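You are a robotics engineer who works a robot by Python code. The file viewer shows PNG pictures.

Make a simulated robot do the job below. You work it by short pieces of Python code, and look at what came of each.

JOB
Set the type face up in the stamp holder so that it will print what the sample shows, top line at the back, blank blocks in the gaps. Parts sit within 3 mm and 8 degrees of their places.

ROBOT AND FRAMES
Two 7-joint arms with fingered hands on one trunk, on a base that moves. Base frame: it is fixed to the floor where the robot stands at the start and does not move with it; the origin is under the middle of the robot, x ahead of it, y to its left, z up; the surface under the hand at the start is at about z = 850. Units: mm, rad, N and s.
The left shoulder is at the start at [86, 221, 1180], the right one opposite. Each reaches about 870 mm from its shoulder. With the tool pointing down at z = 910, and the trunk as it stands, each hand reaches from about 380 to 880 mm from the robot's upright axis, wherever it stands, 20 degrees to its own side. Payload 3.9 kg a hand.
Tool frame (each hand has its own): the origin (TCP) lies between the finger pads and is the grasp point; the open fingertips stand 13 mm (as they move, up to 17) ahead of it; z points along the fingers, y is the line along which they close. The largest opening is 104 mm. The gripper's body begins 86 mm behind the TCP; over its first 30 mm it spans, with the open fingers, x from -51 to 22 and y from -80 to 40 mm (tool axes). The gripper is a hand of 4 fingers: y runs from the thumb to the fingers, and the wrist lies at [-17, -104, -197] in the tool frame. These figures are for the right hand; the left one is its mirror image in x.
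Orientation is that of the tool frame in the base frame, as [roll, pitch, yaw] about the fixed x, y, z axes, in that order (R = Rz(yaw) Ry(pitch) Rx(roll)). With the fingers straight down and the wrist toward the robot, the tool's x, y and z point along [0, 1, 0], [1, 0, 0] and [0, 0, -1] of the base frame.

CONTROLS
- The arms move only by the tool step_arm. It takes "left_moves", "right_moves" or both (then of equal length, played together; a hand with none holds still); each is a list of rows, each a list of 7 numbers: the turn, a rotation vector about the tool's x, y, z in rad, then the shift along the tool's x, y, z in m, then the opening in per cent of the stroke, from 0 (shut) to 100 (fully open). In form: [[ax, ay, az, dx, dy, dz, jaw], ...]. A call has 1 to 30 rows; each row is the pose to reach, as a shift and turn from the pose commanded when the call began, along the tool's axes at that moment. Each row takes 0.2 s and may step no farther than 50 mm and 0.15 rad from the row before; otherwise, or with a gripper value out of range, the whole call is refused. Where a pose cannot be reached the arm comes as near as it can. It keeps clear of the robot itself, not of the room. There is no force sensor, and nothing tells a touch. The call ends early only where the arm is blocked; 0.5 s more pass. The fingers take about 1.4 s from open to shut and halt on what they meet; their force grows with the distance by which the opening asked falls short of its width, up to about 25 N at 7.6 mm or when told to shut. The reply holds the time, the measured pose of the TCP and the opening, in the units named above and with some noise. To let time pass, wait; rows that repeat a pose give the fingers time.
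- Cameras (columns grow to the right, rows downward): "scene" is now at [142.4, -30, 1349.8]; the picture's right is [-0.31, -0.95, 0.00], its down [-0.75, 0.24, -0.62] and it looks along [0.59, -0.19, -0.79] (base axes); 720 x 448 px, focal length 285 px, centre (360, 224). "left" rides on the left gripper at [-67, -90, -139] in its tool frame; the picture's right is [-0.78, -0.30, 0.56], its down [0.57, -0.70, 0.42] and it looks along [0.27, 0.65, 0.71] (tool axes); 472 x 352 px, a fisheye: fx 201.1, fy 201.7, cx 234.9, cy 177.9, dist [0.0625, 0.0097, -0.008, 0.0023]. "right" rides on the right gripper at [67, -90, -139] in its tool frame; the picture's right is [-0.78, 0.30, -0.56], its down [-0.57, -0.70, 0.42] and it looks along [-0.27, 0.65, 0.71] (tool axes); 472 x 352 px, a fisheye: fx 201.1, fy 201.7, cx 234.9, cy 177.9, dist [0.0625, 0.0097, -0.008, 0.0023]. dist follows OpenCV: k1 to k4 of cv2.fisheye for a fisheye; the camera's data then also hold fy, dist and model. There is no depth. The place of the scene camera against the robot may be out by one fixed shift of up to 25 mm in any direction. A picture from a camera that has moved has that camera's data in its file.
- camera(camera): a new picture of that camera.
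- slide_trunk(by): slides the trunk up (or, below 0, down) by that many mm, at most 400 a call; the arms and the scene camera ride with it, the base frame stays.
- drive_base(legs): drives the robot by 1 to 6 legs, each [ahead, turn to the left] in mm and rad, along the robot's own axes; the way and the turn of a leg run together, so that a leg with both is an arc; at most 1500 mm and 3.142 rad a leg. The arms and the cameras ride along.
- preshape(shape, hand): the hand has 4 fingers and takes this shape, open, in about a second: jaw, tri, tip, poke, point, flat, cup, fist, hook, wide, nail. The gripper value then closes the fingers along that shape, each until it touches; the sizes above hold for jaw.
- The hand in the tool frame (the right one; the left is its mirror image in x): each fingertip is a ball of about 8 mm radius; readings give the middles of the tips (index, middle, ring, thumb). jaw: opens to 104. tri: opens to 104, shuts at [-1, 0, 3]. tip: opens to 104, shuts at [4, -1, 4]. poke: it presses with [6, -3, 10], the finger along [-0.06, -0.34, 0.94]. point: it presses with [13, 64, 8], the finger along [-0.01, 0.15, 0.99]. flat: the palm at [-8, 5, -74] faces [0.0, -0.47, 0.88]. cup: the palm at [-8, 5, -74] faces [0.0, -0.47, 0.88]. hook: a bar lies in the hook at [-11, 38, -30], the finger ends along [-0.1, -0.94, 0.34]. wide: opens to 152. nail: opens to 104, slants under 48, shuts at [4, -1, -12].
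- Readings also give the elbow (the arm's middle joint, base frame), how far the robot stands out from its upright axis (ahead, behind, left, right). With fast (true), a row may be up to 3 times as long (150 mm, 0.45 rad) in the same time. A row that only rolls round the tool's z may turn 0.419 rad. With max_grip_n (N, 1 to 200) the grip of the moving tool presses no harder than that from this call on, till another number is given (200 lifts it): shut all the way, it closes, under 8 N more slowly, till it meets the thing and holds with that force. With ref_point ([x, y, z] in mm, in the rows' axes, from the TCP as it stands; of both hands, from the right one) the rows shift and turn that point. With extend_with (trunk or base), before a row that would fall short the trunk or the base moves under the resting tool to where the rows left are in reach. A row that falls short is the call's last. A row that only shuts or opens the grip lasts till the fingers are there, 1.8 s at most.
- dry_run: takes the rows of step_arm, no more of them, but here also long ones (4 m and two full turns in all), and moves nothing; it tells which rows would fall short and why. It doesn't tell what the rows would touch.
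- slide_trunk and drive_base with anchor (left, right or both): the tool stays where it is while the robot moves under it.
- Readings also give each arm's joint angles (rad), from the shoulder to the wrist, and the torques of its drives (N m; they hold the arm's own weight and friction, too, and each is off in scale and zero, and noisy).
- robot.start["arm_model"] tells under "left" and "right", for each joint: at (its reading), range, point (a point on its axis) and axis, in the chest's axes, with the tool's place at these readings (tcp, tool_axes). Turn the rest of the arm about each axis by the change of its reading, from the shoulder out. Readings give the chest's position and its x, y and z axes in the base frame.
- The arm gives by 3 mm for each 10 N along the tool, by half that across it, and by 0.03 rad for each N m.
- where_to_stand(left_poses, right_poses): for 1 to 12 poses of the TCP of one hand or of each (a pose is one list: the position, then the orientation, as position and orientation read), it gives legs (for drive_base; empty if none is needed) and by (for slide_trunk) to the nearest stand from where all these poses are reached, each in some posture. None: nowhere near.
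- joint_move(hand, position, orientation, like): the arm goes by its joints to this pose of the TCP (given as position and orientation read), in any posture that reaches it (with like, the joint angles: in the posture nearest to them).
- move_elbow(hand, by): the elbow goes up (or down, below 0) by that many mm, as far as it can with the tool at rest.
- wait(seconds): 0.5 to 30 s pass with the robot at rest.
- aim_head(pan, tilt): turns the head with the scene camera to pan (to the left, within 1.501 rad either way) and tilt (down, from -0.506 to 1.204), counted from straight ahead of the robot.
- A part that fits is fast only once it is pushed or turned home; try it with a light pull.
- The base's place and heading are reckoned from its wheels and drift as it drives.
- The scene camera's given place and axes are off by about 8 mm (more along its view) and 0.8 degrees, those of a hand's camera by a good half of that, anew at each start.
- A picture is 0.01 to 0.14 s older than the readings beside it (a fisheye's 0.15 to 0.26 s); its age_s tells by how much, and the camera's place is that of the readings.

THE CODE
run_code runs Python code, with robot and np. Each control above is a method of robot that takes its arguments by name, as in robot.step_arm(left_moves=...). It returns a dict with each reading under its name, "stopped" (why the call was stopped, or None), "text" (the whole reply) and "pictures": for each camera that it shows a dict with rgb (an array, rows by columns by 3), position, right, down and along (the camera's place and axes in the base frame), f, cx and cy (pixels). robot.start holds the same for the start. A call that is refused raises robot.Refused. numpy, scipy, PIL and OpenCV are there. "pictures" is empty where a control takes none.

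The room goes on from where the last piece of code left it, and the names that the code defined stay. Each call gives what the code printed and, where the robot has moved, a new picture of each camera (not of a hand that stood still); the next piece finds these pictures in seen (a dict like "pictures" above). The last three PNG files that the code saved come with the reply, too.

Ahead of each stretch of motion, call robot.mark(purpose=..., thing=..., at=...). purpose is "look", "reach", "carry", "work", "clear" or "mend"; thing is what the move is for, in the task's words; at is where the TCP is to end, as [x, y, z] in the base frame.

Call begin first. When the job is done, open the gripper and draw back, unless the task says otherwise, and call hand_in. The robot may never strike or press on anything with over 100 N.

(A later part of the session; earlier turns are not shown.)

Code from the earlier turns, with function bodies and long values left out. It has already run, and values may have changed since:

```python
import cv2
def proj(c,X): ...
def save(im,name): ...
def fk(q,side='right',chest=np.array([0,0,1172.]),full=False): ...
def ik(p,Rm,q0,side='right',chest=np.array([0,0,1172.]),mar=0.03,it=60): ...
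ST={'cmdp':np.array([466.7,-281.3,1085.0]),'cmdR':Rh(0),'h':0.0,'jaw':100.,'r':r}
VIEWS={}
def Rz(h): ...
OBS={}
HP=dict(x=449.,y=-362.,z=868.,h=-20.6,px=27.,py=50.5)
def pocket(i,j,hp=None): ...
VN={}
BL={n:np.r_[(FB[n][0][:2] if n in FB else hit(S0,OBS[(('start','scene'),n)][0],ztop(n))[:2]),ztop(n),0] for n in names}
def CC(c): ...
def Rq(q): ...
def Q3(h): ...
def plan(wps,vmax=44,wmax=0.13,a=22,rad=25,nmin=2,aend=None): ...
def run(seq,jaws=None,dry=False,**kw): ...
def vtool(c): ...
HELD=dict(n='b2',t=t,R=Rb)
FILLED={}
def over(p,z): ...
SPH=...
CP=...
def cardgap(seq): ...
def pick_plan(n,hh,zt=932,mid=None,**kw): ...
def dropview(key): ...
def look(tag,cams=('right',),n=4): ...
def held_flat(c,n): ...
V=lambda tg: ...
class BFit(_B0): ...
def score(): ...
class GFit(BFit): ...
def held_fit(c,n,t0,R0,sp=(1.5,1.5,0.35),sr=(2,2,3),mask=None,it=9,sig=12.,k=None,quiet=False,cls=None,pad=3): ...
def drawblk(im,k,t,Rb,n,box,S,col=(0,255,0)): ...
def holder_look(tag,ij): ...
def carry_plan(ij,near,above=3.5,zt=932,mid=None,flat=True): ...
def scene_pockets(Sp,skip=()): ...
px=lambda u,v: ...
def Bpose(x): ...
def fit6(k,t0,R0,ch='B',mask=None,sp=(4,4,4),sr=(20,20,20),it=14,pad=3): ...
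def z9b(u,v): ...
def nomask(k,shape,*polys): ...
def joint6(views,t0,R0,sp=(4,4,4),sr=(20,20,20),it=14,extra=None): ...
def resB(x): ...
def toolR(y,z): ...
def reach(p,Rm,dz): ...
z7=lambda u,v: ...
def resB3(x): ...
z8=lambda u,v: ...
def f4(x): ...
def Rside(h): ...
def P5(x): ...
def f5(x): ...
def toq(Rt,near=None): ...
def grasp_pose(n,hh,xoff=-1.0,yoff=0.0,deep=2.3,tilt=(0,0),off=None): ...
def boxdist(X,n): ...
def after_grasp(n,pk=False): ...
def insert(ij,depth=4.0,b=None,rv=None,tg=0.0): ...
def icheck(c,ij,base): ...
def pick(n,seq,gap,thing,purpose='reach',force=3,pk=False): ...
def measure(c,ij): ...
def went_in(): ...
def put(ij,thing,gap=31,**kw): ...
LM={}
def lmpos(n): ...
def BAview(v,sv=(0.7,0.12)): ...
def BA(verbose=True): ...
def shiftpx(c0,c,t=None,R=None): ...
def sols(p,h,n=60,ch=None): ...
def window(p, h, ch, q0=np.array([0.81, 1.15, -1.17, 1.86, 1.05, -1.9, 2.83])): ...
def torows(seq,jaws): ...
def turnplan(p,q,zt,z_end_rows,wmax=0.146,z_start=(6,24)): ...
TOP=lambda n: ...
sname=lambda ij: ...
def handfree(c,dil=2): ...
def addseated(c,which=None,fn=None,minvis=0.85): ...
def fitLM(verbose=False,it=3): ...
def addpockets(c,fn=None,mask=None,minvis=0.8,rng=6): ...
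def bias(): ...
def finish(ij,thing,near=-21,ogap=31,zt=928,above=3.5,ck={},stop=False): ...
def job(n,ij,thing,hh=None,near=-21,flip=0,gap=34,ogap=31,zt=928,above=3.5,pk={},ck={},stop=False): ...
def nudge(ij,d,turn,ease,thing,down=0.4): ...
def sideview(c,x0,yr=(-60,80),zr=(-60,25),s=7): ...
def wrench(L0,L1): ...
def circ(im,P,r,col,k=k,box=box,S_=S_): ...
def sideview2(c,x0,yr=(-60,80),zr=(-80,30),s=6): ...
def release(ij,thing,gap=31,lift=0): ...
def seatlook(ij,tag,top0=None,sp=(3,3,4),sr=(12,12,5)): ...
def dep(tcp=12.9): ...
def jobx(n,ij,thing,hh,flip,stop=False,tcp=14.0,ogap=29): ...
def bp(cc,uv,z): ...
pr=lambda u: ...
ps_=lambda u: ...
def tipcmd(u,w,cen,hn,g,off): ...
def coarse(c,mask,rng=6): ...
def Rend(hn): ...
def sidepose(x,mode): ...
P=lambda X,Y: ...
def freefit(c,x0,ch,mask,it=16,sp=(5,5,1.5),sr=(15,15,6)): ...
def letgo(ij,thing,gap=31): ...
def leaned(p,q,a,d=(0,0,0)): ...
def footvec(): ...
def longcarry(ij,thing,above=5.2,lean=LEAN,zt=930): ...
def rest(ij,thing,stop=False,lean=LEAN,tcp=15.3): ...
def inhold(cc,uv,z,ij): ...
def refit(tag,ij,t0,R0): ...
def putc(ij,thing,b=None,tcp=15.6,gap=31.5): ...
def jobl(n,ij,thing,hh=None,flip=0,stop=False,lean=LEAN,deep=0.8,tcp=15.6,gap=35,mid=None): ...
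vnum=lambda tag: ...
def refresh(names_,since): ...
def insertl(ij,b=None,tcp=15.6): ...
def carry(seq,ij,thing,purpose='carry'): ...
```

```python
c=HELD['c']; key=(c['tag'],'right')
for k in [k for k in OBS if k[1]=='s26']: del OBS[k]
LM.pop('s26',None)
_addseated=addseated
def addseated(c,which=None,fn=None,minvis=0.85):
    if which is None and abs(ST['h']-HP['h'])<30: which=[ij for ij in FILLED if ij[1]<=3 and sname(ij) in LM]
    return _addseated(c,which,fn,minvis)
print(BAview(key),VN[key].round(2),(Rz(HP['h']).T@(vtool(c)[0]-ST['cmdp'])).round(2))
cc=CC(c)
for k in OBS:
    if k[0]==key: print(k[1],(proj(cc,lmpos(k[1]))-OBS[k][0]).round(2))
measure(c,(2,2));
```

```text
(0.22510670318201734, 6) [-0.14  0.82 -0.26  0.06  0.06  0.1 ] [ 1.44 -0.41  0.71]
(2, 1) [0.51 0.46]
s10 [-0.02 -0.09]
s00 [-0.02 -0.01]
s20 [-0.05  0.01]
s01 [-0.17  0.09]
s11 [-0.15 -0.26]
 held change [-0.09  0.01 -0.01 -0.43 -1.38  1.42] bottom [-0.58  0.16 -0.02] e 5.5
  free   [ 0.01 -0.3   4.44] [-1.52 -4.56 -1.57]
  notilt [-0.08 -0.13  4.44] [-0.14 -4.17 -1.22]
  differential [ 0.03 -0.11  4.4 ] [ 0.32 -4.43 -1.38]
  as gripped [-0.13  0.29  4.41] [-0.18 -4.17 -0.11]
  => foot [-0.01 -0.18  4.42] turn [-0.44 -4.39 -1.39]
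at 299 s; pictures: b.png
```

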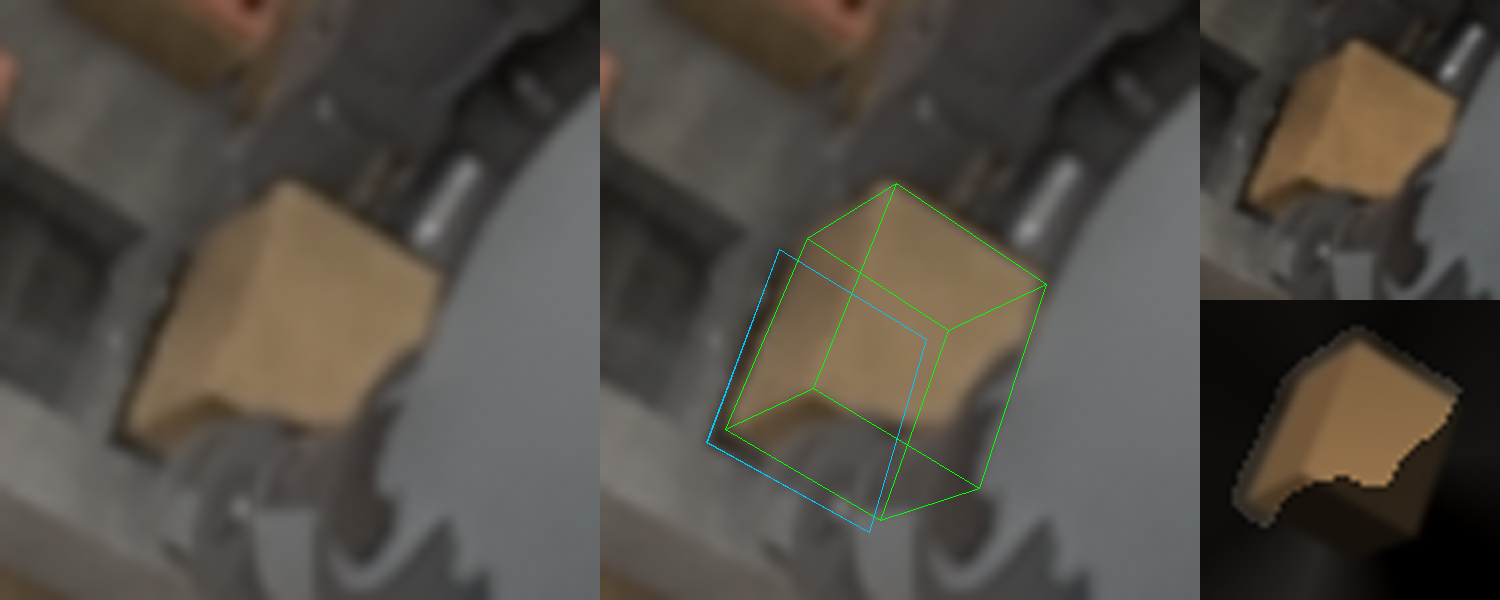

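```python
putc((2,2),'blank block',b=[0.1,-0.25,4.35],tcp=15.4)
```

```text
hover offset [ 1.44 -0.41  0.71] expected change [ 0.02 -0.05  0.34] depth 4.0
t 300.0 rows 4 p [ 402.7 -317.5  886.8] err [-0.5 -0.   1.8] rot [0.02 0.05 0.14] gap 20.5 chest [0.4, -0.9, 1262.8] q [-0.11  1.56 -0.81  2.38 -0.05 -1.04  1.86]
 cam-derived tool - cmd [ 1.9 -0.   2. ] [0.04 0.03 0.03]
 coarse [0. 0. 0.] pockets 1
 seated marks {(1, 0): [0.3, -0.5, 0.7], (0, 0): [0.6, -0.4, -0.6], (2, 0): [-0.1, -0.5, 0.5], (0, 1): [0.6, -0.6, 1.1]}
 view i_b3#106 (0.1951159568538385, 5)
 held back by [-0.   -0.03  1.17] TCP over rim 16.4 foot if unmoved [-0.22  0.02 -3.13] [ 0.43 -4.49  0.13] shift px [0.32 0.65]
 tips [[7.4, 17.6, 4.1], [-10.7, 17.7, 4.1], [-29.6, -6.3, -58.7], [0.2, -21.5, 2.4]] torque change [-0.8  0.2 -0.2 -0.6  0.1  0.   0. ]
t 301.9 rows 3 p [ 402.8 -318.1  893.2] err [-0.4 -0.6  2.2] rot [-0.01  0.12  0.03] gap 30.5 chest [0.7, -0.9, 1262.8] q [-0.11  1.59 -0.8   2.4  -0.03 -1.04  1.87]
 cam-derived tool - cmd [ 1.  -0.5  2.4] [ 0.09  0.06 -0.04]
 coarse [0. 0. 0.] pockets 1
 seated marks {(1, 0): [0.4, -0.5, 0.4], (0, 0): [0.7, -0.6, 0.3], (2, 0): [0.0, -0.4, 0.7], (0, 1): [0.8, -0.7, 1.3], (1, 1): [0.3, -0.9, -0.9]}
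 view o_b3#107 (0.20243056236903148, 6)
 tips [[9.2, 24.0, 4.5], [-11.3, 23.8, 4.0], [-29.5, -7.0, -54.8], [-0.1, -26.4, 3.1]] TCP over rim 22.7
   [-0.6 -0.5 13.3 -2.5  1.6 -0.8] 6.3
   [ 0.6 -1.3 11.5 -2.6  0.7 -0.8] 6.2
 at seated height: xy [-0.2 -0.8] tilt [-2.6  0.7 -0.8]
at 302 s; pictures: scene, right, c.png, a.png
```

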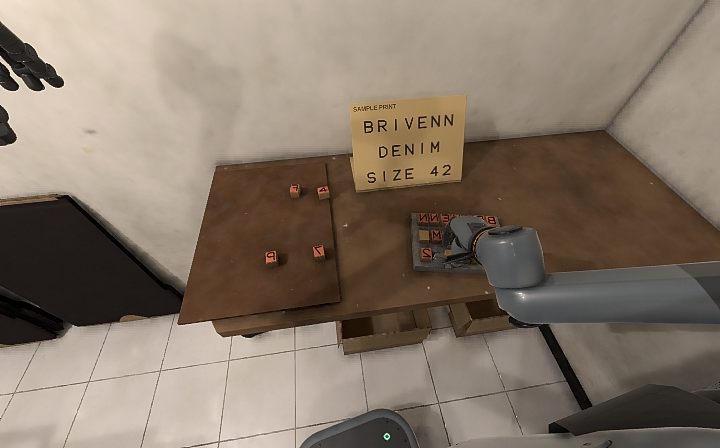

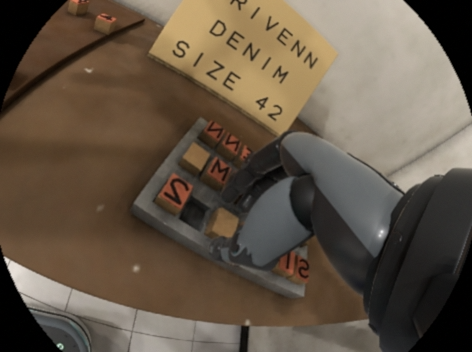

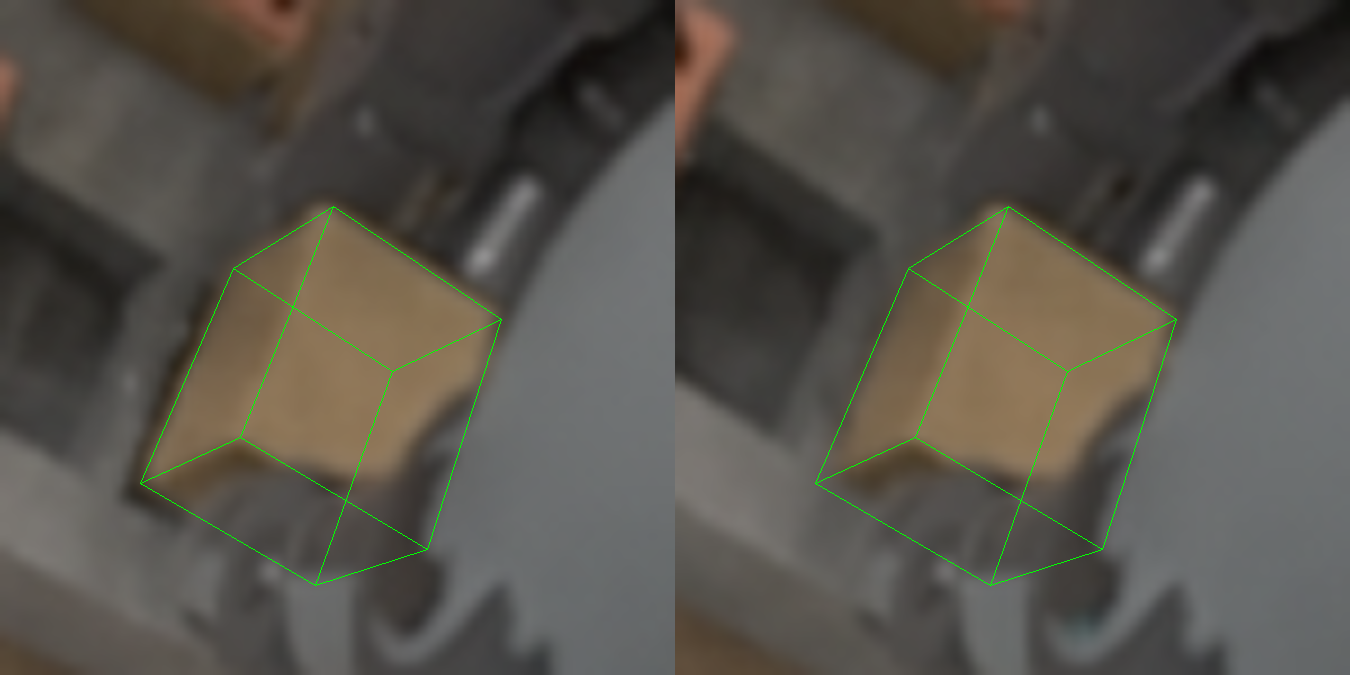

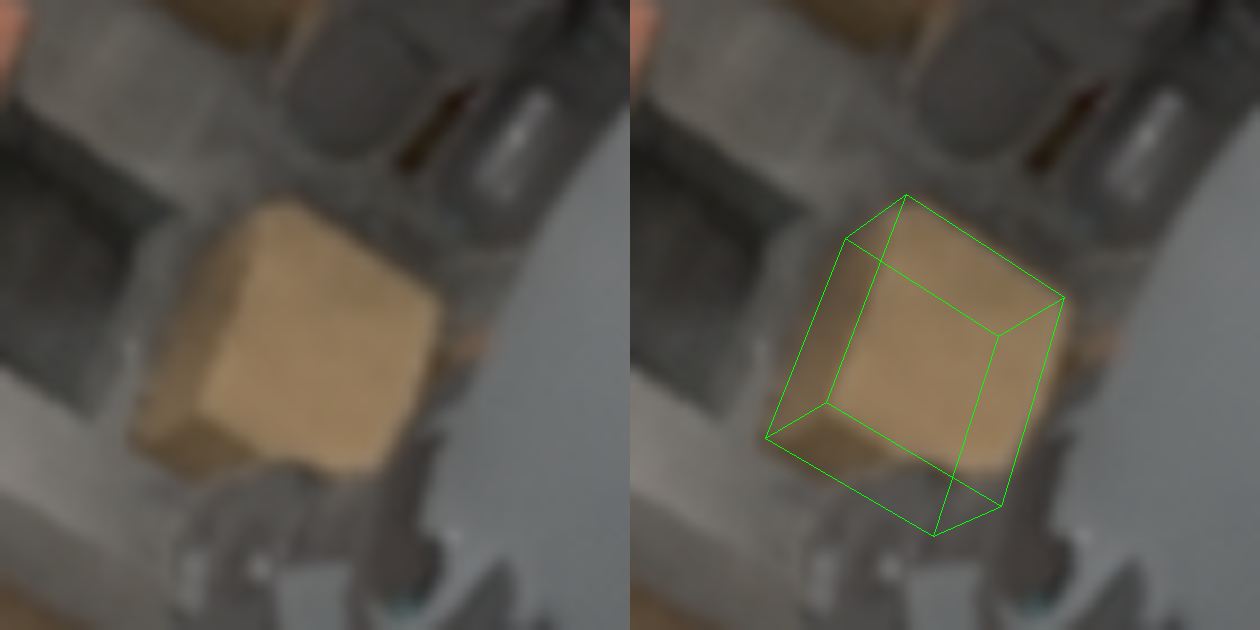

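```python
print('card z',CP[:,2].min().round(),CP[:,2].max().round(),'top',CP[CP[:,2]>CP[:,2].max()-3][[0,-1]].round(0),'foot',CP[CP[:,2]<CP[:,2].min()+3][[0,-1]].round(0))
seq=pick_plan('4',BL['4'][3],zt=928,xoff=-0.6,yoff=-0.5,deep=0.8)
qj=np.array(ST['r']['right_joint angles']); ch=np.array(ST['r']['chest position'])
for p,q in seq[::2]+[seq[-1]]:
    qj,e=ik(p,Rq(Q3(q)),qj,chest=ch); pts=fk(qj,'right',ch,True)[2]; fa=pts[3]+(pts[5]-pts[3])*np.linspace(0,1,12)[:,None]
    ds=[np.linalg.norm(CP-(p+Rq(Q3(q))@np.array(s)),axis=1).min()-rr for s,rr in SPH]
    print(p.round(0),round(q[0]),'hand',round(min(ds)),int(np.argmin(ds)),'forearm axis',round(min(np.linalg.norm(CP-f,axis=1).min() for f in fa)),'j6',pts[5].round(0),'j7',pts[6].round(0),round(e,4))
cs=look('s4',('scene',)); im=cs['rgb'].astype(np.uint8).copy()
for u in proj(CC(cs),CP[::7]): cv2.circle(im,tuple(u.round().astype(int)),0,(0,255,0),-1)
save(cv2.resize(im[70:230,280:500],None,fx=5,fy=5,interpolation=cv2.INTER_CUBIC),'a.png')
```

```text
card z 852.0 1044.0 top [[ 792. -208. 1043.]
 [ 739. -504. 1044.]] foot [[ 676. -188.  852.]
 [ 624. -483.  852.]]
[682.6 -98.7 878.3] [88.4  0.   0. ] 22 card 32 every row is in reach
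[ 403. -317.  901.] -22 hand 201 5 forearm axis 436 j6 [ 286. -289. 1089.] j7 [ 320. -302. 1048.] 0.0
[ 430. -296.  923.] -11 hand 188 5 forearm axis 427 j6 [ 311. -290. 1111.] j7 [ 347. -297. 1070.] 0.0
[ 466. -268.  924.] 3 hand 160 5 forearm axis 394 j6 [ 351. -291. 1114.] j7 [ 387. -289. 1072.] 0.0
[ 502. -240.  925.] 17 hand 134 5 forearm axis 356 j6 [ 398. -290. 1116.] j7 [ 432. -280. 1074.] 0.0
[ 538. -212.  926.] 31 hand 110 5 forearm axis 314 j6 [ 451. -285. 1118.] j7 [ 480. -267. 1076.] 0.0001
[ 574. -184.  927.] 45 hand 90 5 forearm axis 268 j6 [ 508. -274. 1120.] j7 [ 532. -250. 1077.] 0.0002
[ 609. -156.  928.] 60 hand 83 8 forearm axis 221 j6 [ 569. -258. 1122.] j7 [ 586. -229. 1079.] 0.0002
[ 645. -128.  929.] 74 hand 70 9 forearm axis 173 j6 [ 631. -235. 1124.] j7 [ 641. -203. 1081.] 0.0002
[ 679. -102.  926.] 87 hand 54 6 forearm axis 128 j6 [ 689. -207. 1122.] j7 [ 691. -174. 1078.] 0.0001
[683. -99. 900.] 88 hand 43 6 forearm axis 109 j6 [ 696. -204. 1097.] j7 [ 697. -171. 1053.] 0.0002
[683. -99. 882.] 88 hand 34 1 forearm axis 99 j6 [ 696. -204. 1079.] j7 [ 697. -171. 1035.] 0.0003
[683. -99. 878.] 88 hand 32 1 forearm axis 97 j6 [ 696. -204. 1075.] j7 [ 697. -171. 1031.] 0.0004
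at 302 s; pictures: scene, a.png
```

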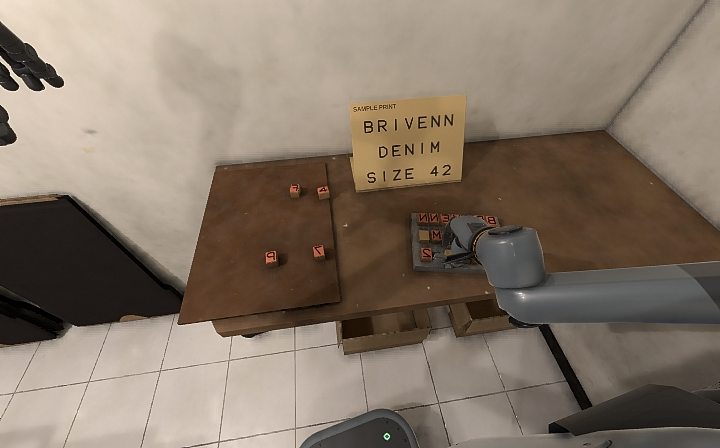

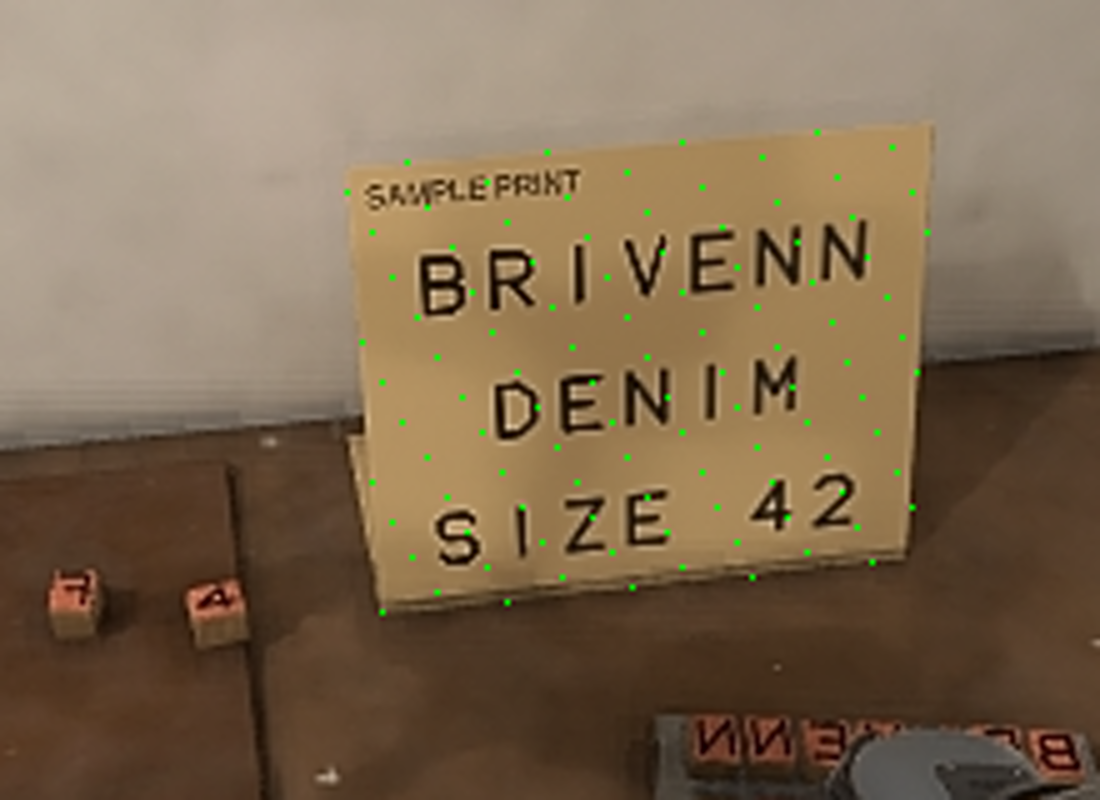

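```python
jobl('4',(2,1),'type 4',stop=True)
```

```text
[682.6 -98.7 878.3] [88.4  0.   0. ] 22 card 32 every row is in reach
t 307.9 rows 23 p [ 683.1 -100.8  880.1] err [ 0.5 -2.1  1.8] rot [ 0.09 -0.12  0.11] gap 25.3 chest [0.8, -0.8, 1262.5] q [ 1.18  0.39 -1.    0.57  1.84 -1.2  -1.37]
 cam-derived tool - cmd [ 1.8 -0.4  2.1] [ 0.1  -0.11 -0.14]
 tips [[9.1, 22.7, 3.8], [-11.1, 21.4, 4.4], [-29.7, -7.3, -58.1], [0.2, -18.4, 3.8]]
 view g_4#109 (0.0666524170720967, 2)
 marks 2 vis-cmd [ 1.4 -1.2  1.5]
4 moved [-0.1  1.3  0.  -2.3] in tool [-0.03  1.32 -2.88] dh -2.3 e 12.2
18 [ 409.9 -292.   893.6] [-19.1  -4.5   0. ] 35 every row is in reach
t 312.0 rows 18 p [ 410.9 -291.6  894.4] err [1.  0.4 0.8] rot [-0.13  0.16  0.15] gap 23.3 chest [-0.3, 1.0, 1262.4] q [ 0.07  1.56 -0.96  2.42 -0.02 -1.09  1.85]
 tips [[9.1, 21.0, 3.7], [-11.0, 20.1, 3.4], [-29.5, -5.8, -60.4], [-0.9, -20.5, 3.2]] elbow [97.8, -510.9, 1233.7]
 cam-derived tool - cmd [0.5 0.5 1.6] [-0.07  0.22  0.26]
 coarse [0. 0. 0.] pockets 0
 seated marks {(0, 0): [-0.1, 1.2, 0.3], (2, 0): [-0.6, 1.0, 0.9]}
 view p_4#110 (0.1330581797859097, 2)
 offset [ 0.61 -0.32  1.7 ]
 held change [-0.68 -0.27 -0.   -0.44 -0.88  0.28] bottom [-1.03 -0.1  -0.  ] e 8.6
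  free   [-0.98 -0.65  5.39] [-0.75 -4.76 -0.11]
  notilt [-1.09 -0.35  5.29] [ 0.11 -4.28 -0.11]
  differential [-1.08 -0.73  5.51] [-1.04 -4.68 -0.02]
  as gripped [-0.92  0.38  5.39] [ 0.1  -4.28  0.2 ]
  => foot [-1.05 -0.58  5.39] turn [-0.56 -4.57 -0.08]
CHECK HOVER
at 312 s; pictures: scene, right, g.png, b.png
```

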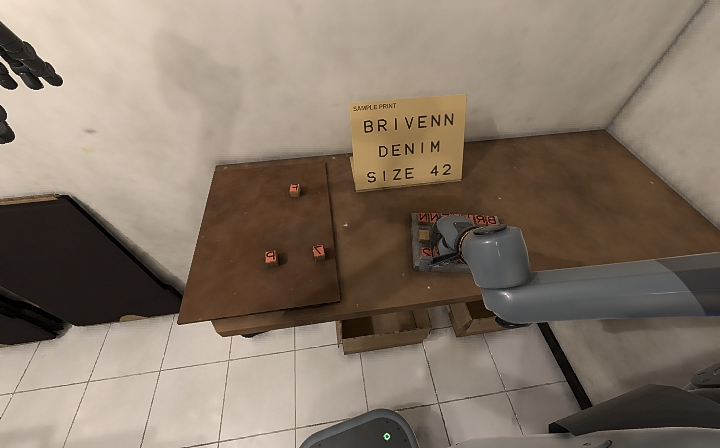

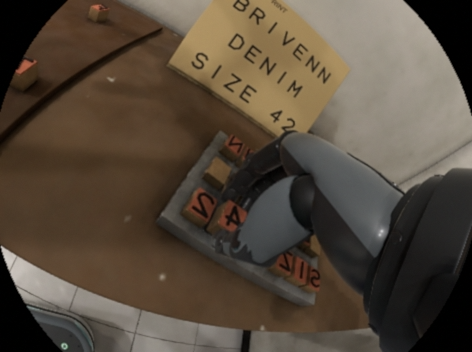

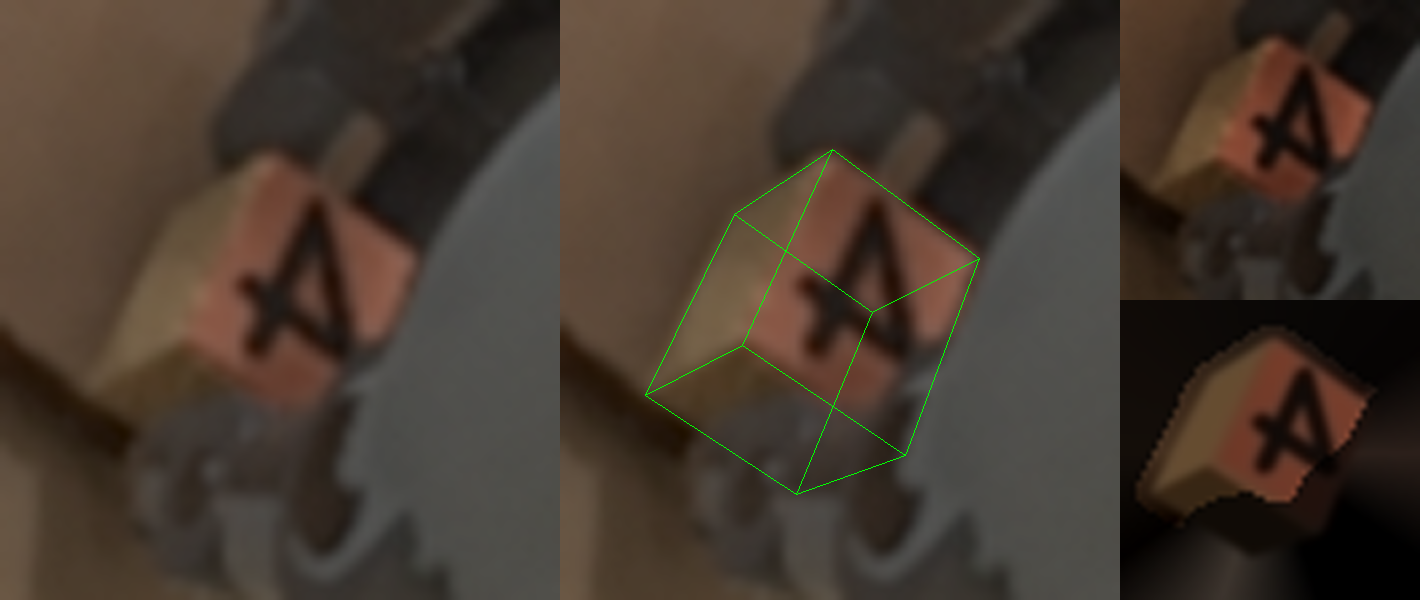

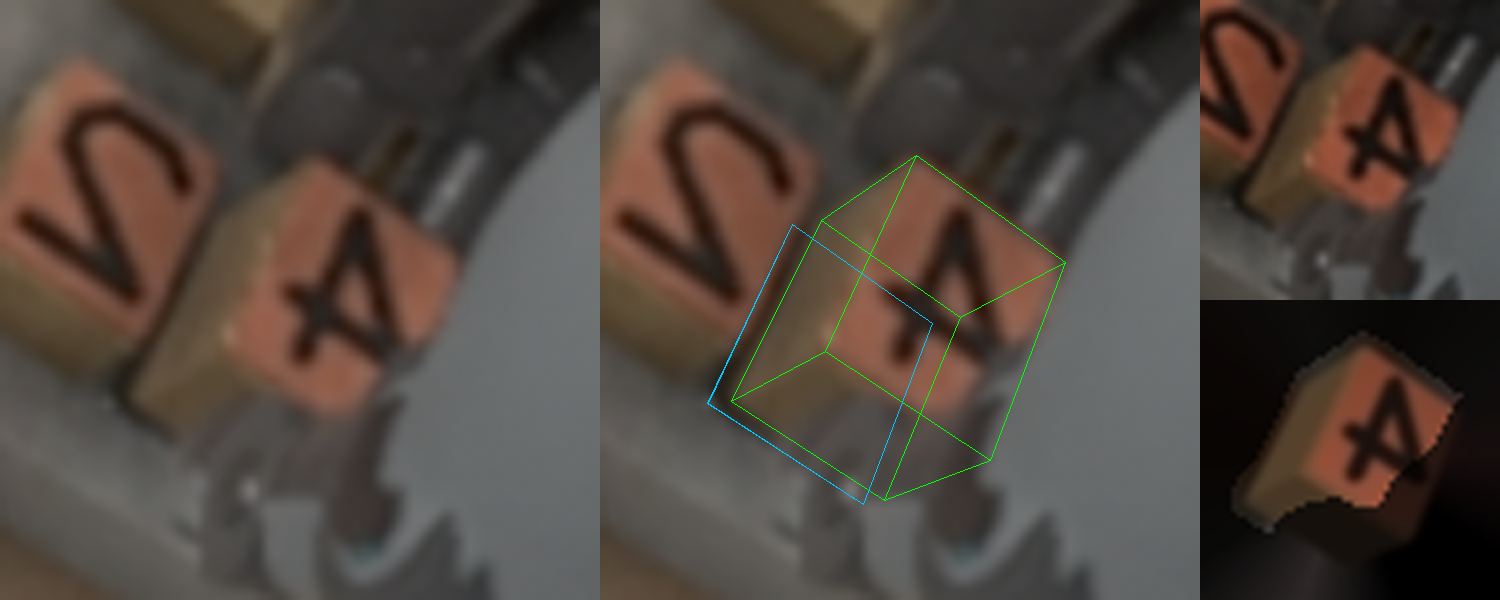

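```python
c=HELD['c']; ij=(2,1); Rh_=Rz(HP['h'])
def hortho(c,ij,xr=(-34,22),yr=(-40,58),s=6,z=0):
    X,Y=np.meshgrid(np.arange(xr[1],xr[0],-1/s),np.arange(yr[1],yr[0],-1/s),indexing='ij'); uv=proj(CC(c),np.stack([X,Y,np.full_like(X,z)],-1)@Rh_.T+pocket(*ij)).astype(np.float32)
    return cv2.remap(c['rgb'].astype(np.float32),uv[...,0],uv[...,1],cv2.INTER_CUBIC),X,Y
def edges(c):
    I,X,Y=hortho(c,ij); G=np.log(I.mean(-1)+5); Cc=(I[...,0]-I[...,2])/(I.mean(-1)+5); out=[]
    for prof,ax in ((G[:,(Y[0]>12)&(Y[0]<40)].mean(1),X[:,0]),(Cc[(X[:,0]>-20)&(X[:,0]<-14)].mean(0),Y[0])):
        g=np.abs(np.gradient(cv2.GaussianBlur(prof[None].astype(np.float32),(0,0),2)[0])); m=((ax<-19)&(ax>-28)) if ax.max()<30 else (ax>42)&(ax<54); g=g*m; k=g.argmax(); w=np.clip(g-0.5*g[k],0,None)*(abs(np.arange(len(g))-k)<10); out.append((w*ax).sum()/w.sum())
    return np.round(out,2),np.clip(255*(np.clip(I,0,255)/255)**0.6,0,255).astype(np.uint8)
ims=[]
for tg in ('p2_Z#97','p_E2#101','i_E2#102','p_b3#105','i_b3#106',c['tag']):
    e,im=edges(VIEWS[(tg,'right')]); print(tg,'front edge x, left edge y',e)
    P=lambda x,y:(int((58-y)*6),int((22-x)*6)); cv2.rectangle(im,P(14.03,11.45),P(-14.03,-11.45),(0,200,255),1); ims.append(im)
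save(np.vstack([np.hstack(ims[:2]),np.hstack(ims[2:4]),np.hstack(ims[4:])]),'a.png')
print(_addseated(c,[(1,0)],minvis=0.6)); print(BAview((c['tag'],'right')),(Rh_.T@(vtool(c)[0]-ST['cmdp'])).round(2),edges(c)[0])
```

```text
p2_Z#97 front edge x, left edge y [-25.17  51.5 ]
p_E2#101 front edge x, left edge y [-25.17  51.2 ]
i_E2#102 front edge x, left edge y [-25.24  51.31]
p_b3#105 front edge x, left edge y [-25.29  51.31]
i_b3#106 front edge x, left edge y [-25.3   51.34]
p_4#110 front edge x, left edge y [-25.52  52.42]
{(1, 0): [-0.1, -0.1, 1.4]}
(0.11870124273322218, 3) [ 0.62 -0.29  1.72] [-25.5   52.45]
at 312 s; pictures: a.png
```

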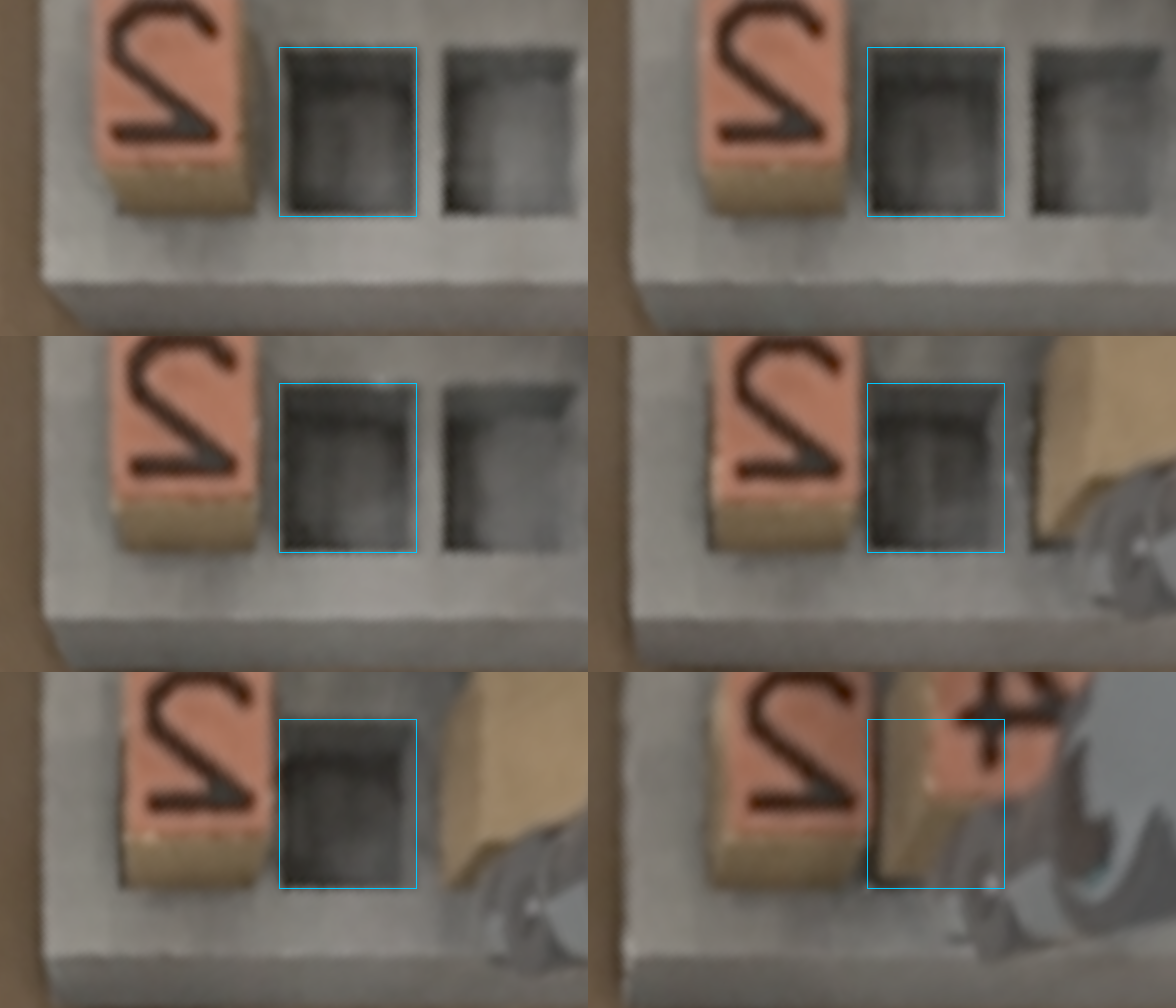

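```python
putc((2,1),'type 4',b=[-1.1,-0.55,5.39],tcp=15.8)
```

```text
hover offset [ 0.62 -0.29  1.72] expected change [ 0.47 -0.11 -0.16] depth 3.8
t 313.2 rows 4 p [ 410.3 -291.6  886.1] err [-0.2  0.1  1.5] rot [-0.13  0.16  0.07] gap 23.3 chest [-0.4, 1.0, 1262.5] q [ 0.06  1.53 -0.98  2.4  -0.04 -1.08  1.84]
 cam-derived tool - cmd [ 1.6 -1.4  2.6] [-0.16  0.13  0.  ]
 coarse [0. 0. 0.] pockets 0
 seated marks {(0, 0): [0.8, -0.1, -0.1], (2, 0): [0.6, 0.1, 0.8]}
 view i_4#111 (0.042259762391712925, 2)
 held back by [ 1.07 -0.55  0.7 ] TCP over rim 16.5 foot if unmoved [ 0.5  -0.75 -2.82] [-1.05 -4.76 -0.12] shift px [0.09 0.2 ]
 tips [[9.1, 21.0, 3.7], [-11.8, 20.9, 4.3], [-29.5, -5.8, -60.4], [-0.9, -18.7, 2.3]] torque change [-0.7  0.1 -0.3 -0.3  0.3  0.1  0. ]
t 314.9 rows 3 p [ 410.8 -291.9  890.4] err [ 0.3 -0.2 -0.2] rot [-0.07  0.14  0.13] gap 29.9 chest [-0.5, 1.1, 1262.4] q [ 0.06  1.55 -0.96  2.41 -0.03 -1.09  1.84]
 cam-derived tool - cmd [ 1.2 -0.5  2.2] [-0.12  0.12  0.1 ]
 coarse [0. 0. 0.] pockets 0
 seated marks {(0, 0): [2.0, 0.1, 0.6], (2, 0): [0.6, 0.1, 0.7]}
 view o_4#112 (0.13703842117735174, 2)
 tips [[9.4, 23.1, 3.4], [-11.3, 23.6, 3.4], [-29.7, -7.0, -56.2], [-0.7, -23.8, 3.3]] TCP over rim 21.6
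   [ 1.3 -1.3 12.1  1.1 -2.9  1.2] 7.3
   [-0.5 -0.3 14.6  1.5 -1.5  1. ] 7.6
 at seated height: xy [-0.6 -0.2] tilt [ 1.1 -2.9  1.2]
at 315 s; pictures: scene, right, c.png, a.png
```

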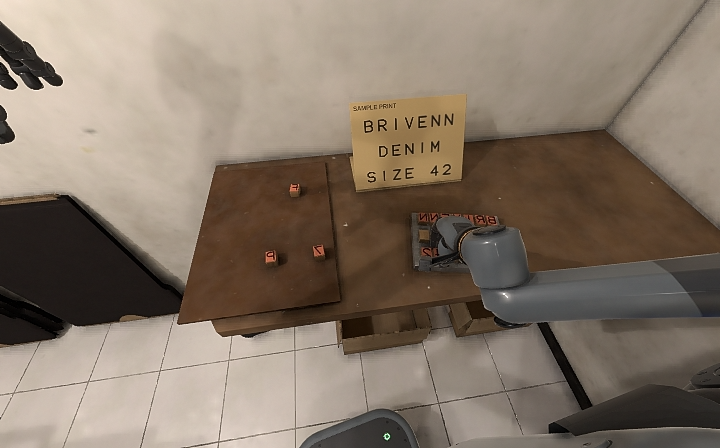

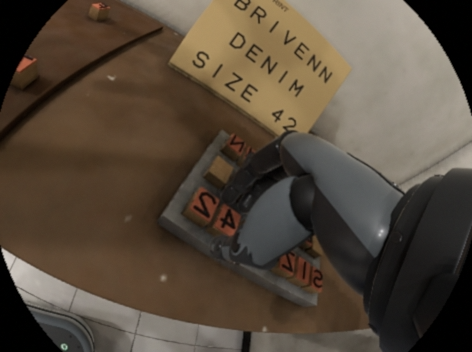

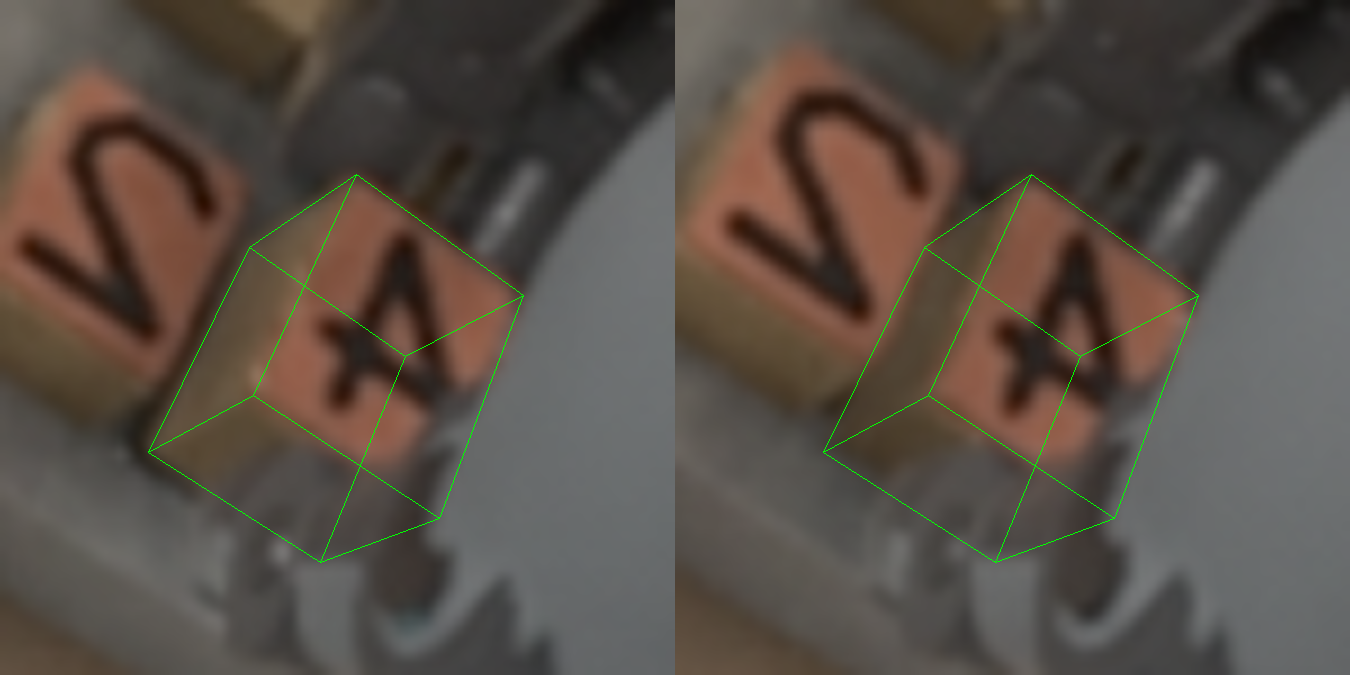

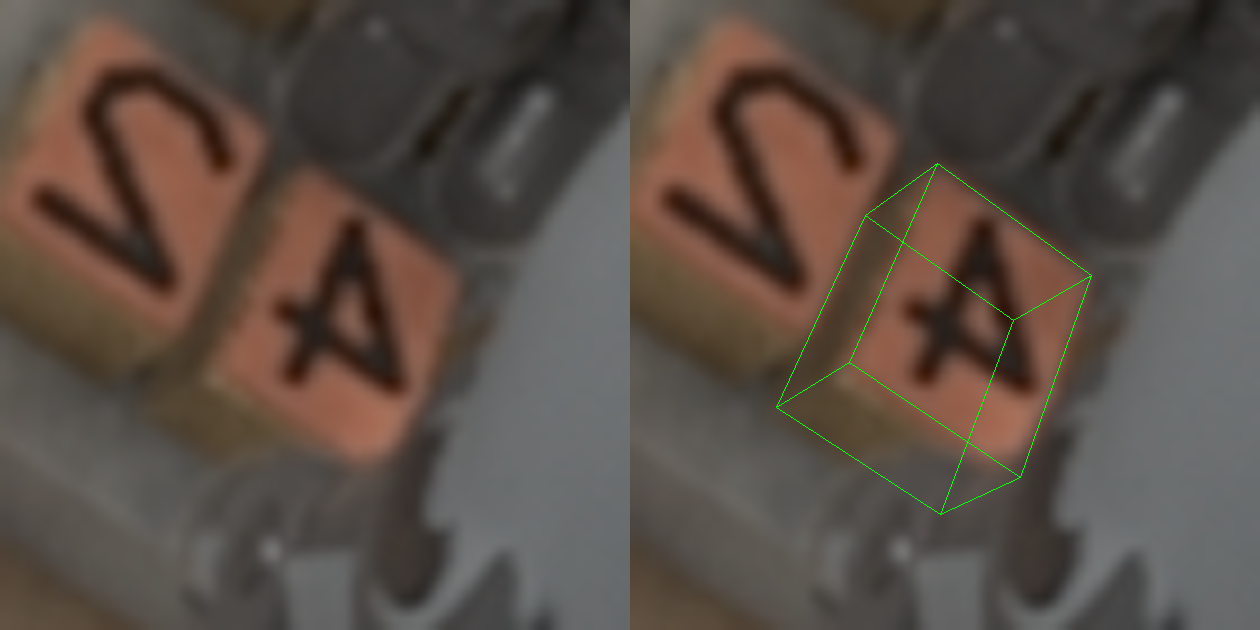

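```python
p=np.array([405.,-540.,975.]); q=np.array([-21.,0,0])
seq=plan([(over(ST['cmdp'],935),ST['q']),(p,q)],rad=[24]); tx=run(seq,dry=True); print(len(seq),tx,cardgap(seq))
if 'every row' in tx:
    robot.mark(purpose='clear',thing='stamp holder',at=p.tolist())
    r=run(seq,[ST['jaw']]*3+[100]*(len(seq)-3))
    cr,cs=look('end',('right','scene'),n=6)
    def hortho2(c,z,s=6):
        X,Y=np.meshgrid(np.arange(85,-85,-1/s),np.arange(112,-112,-1/s),indexing='ij'); uv=proj(CC(c),np.stack([X,Y,np.full_like(X,z)],-1)@Rh_.T+pocket(1,3)).astype(np.float32)
        return np.clip(255*(np.clip(cv2.remap(c['rgb'].astype(np.float32),uv[...,0],uv[...,1],cv2.INTER_CUBIC),0,255)/255)**0.7,0,255).astype(np.uint8)
    a=hortho2(cs,14.8,4); save(np.hstack([a,a[:,::-1]]),'a.png'); save(hortho2(cr,14.8,5),'b.png')
```

```text
9 every row is in reach 198
t 317.2 rows 9 p [ 405.2 -539.8  975.4] err [0.2 0.2 0.4] rot [-0.11  0.2   0.1 ] gap 95.5 chest [-0.2, 1.1, 1262.4] q [ 0.26  2.24 -1.23  2.03 -0.16 -0.08  2.32]
 cam-derived tool - cmd [ 1.3 -0.7  1. ] [-0.2   0.06  0.06]
at 318 s; pictures: scene, right, a.png, b.png
```

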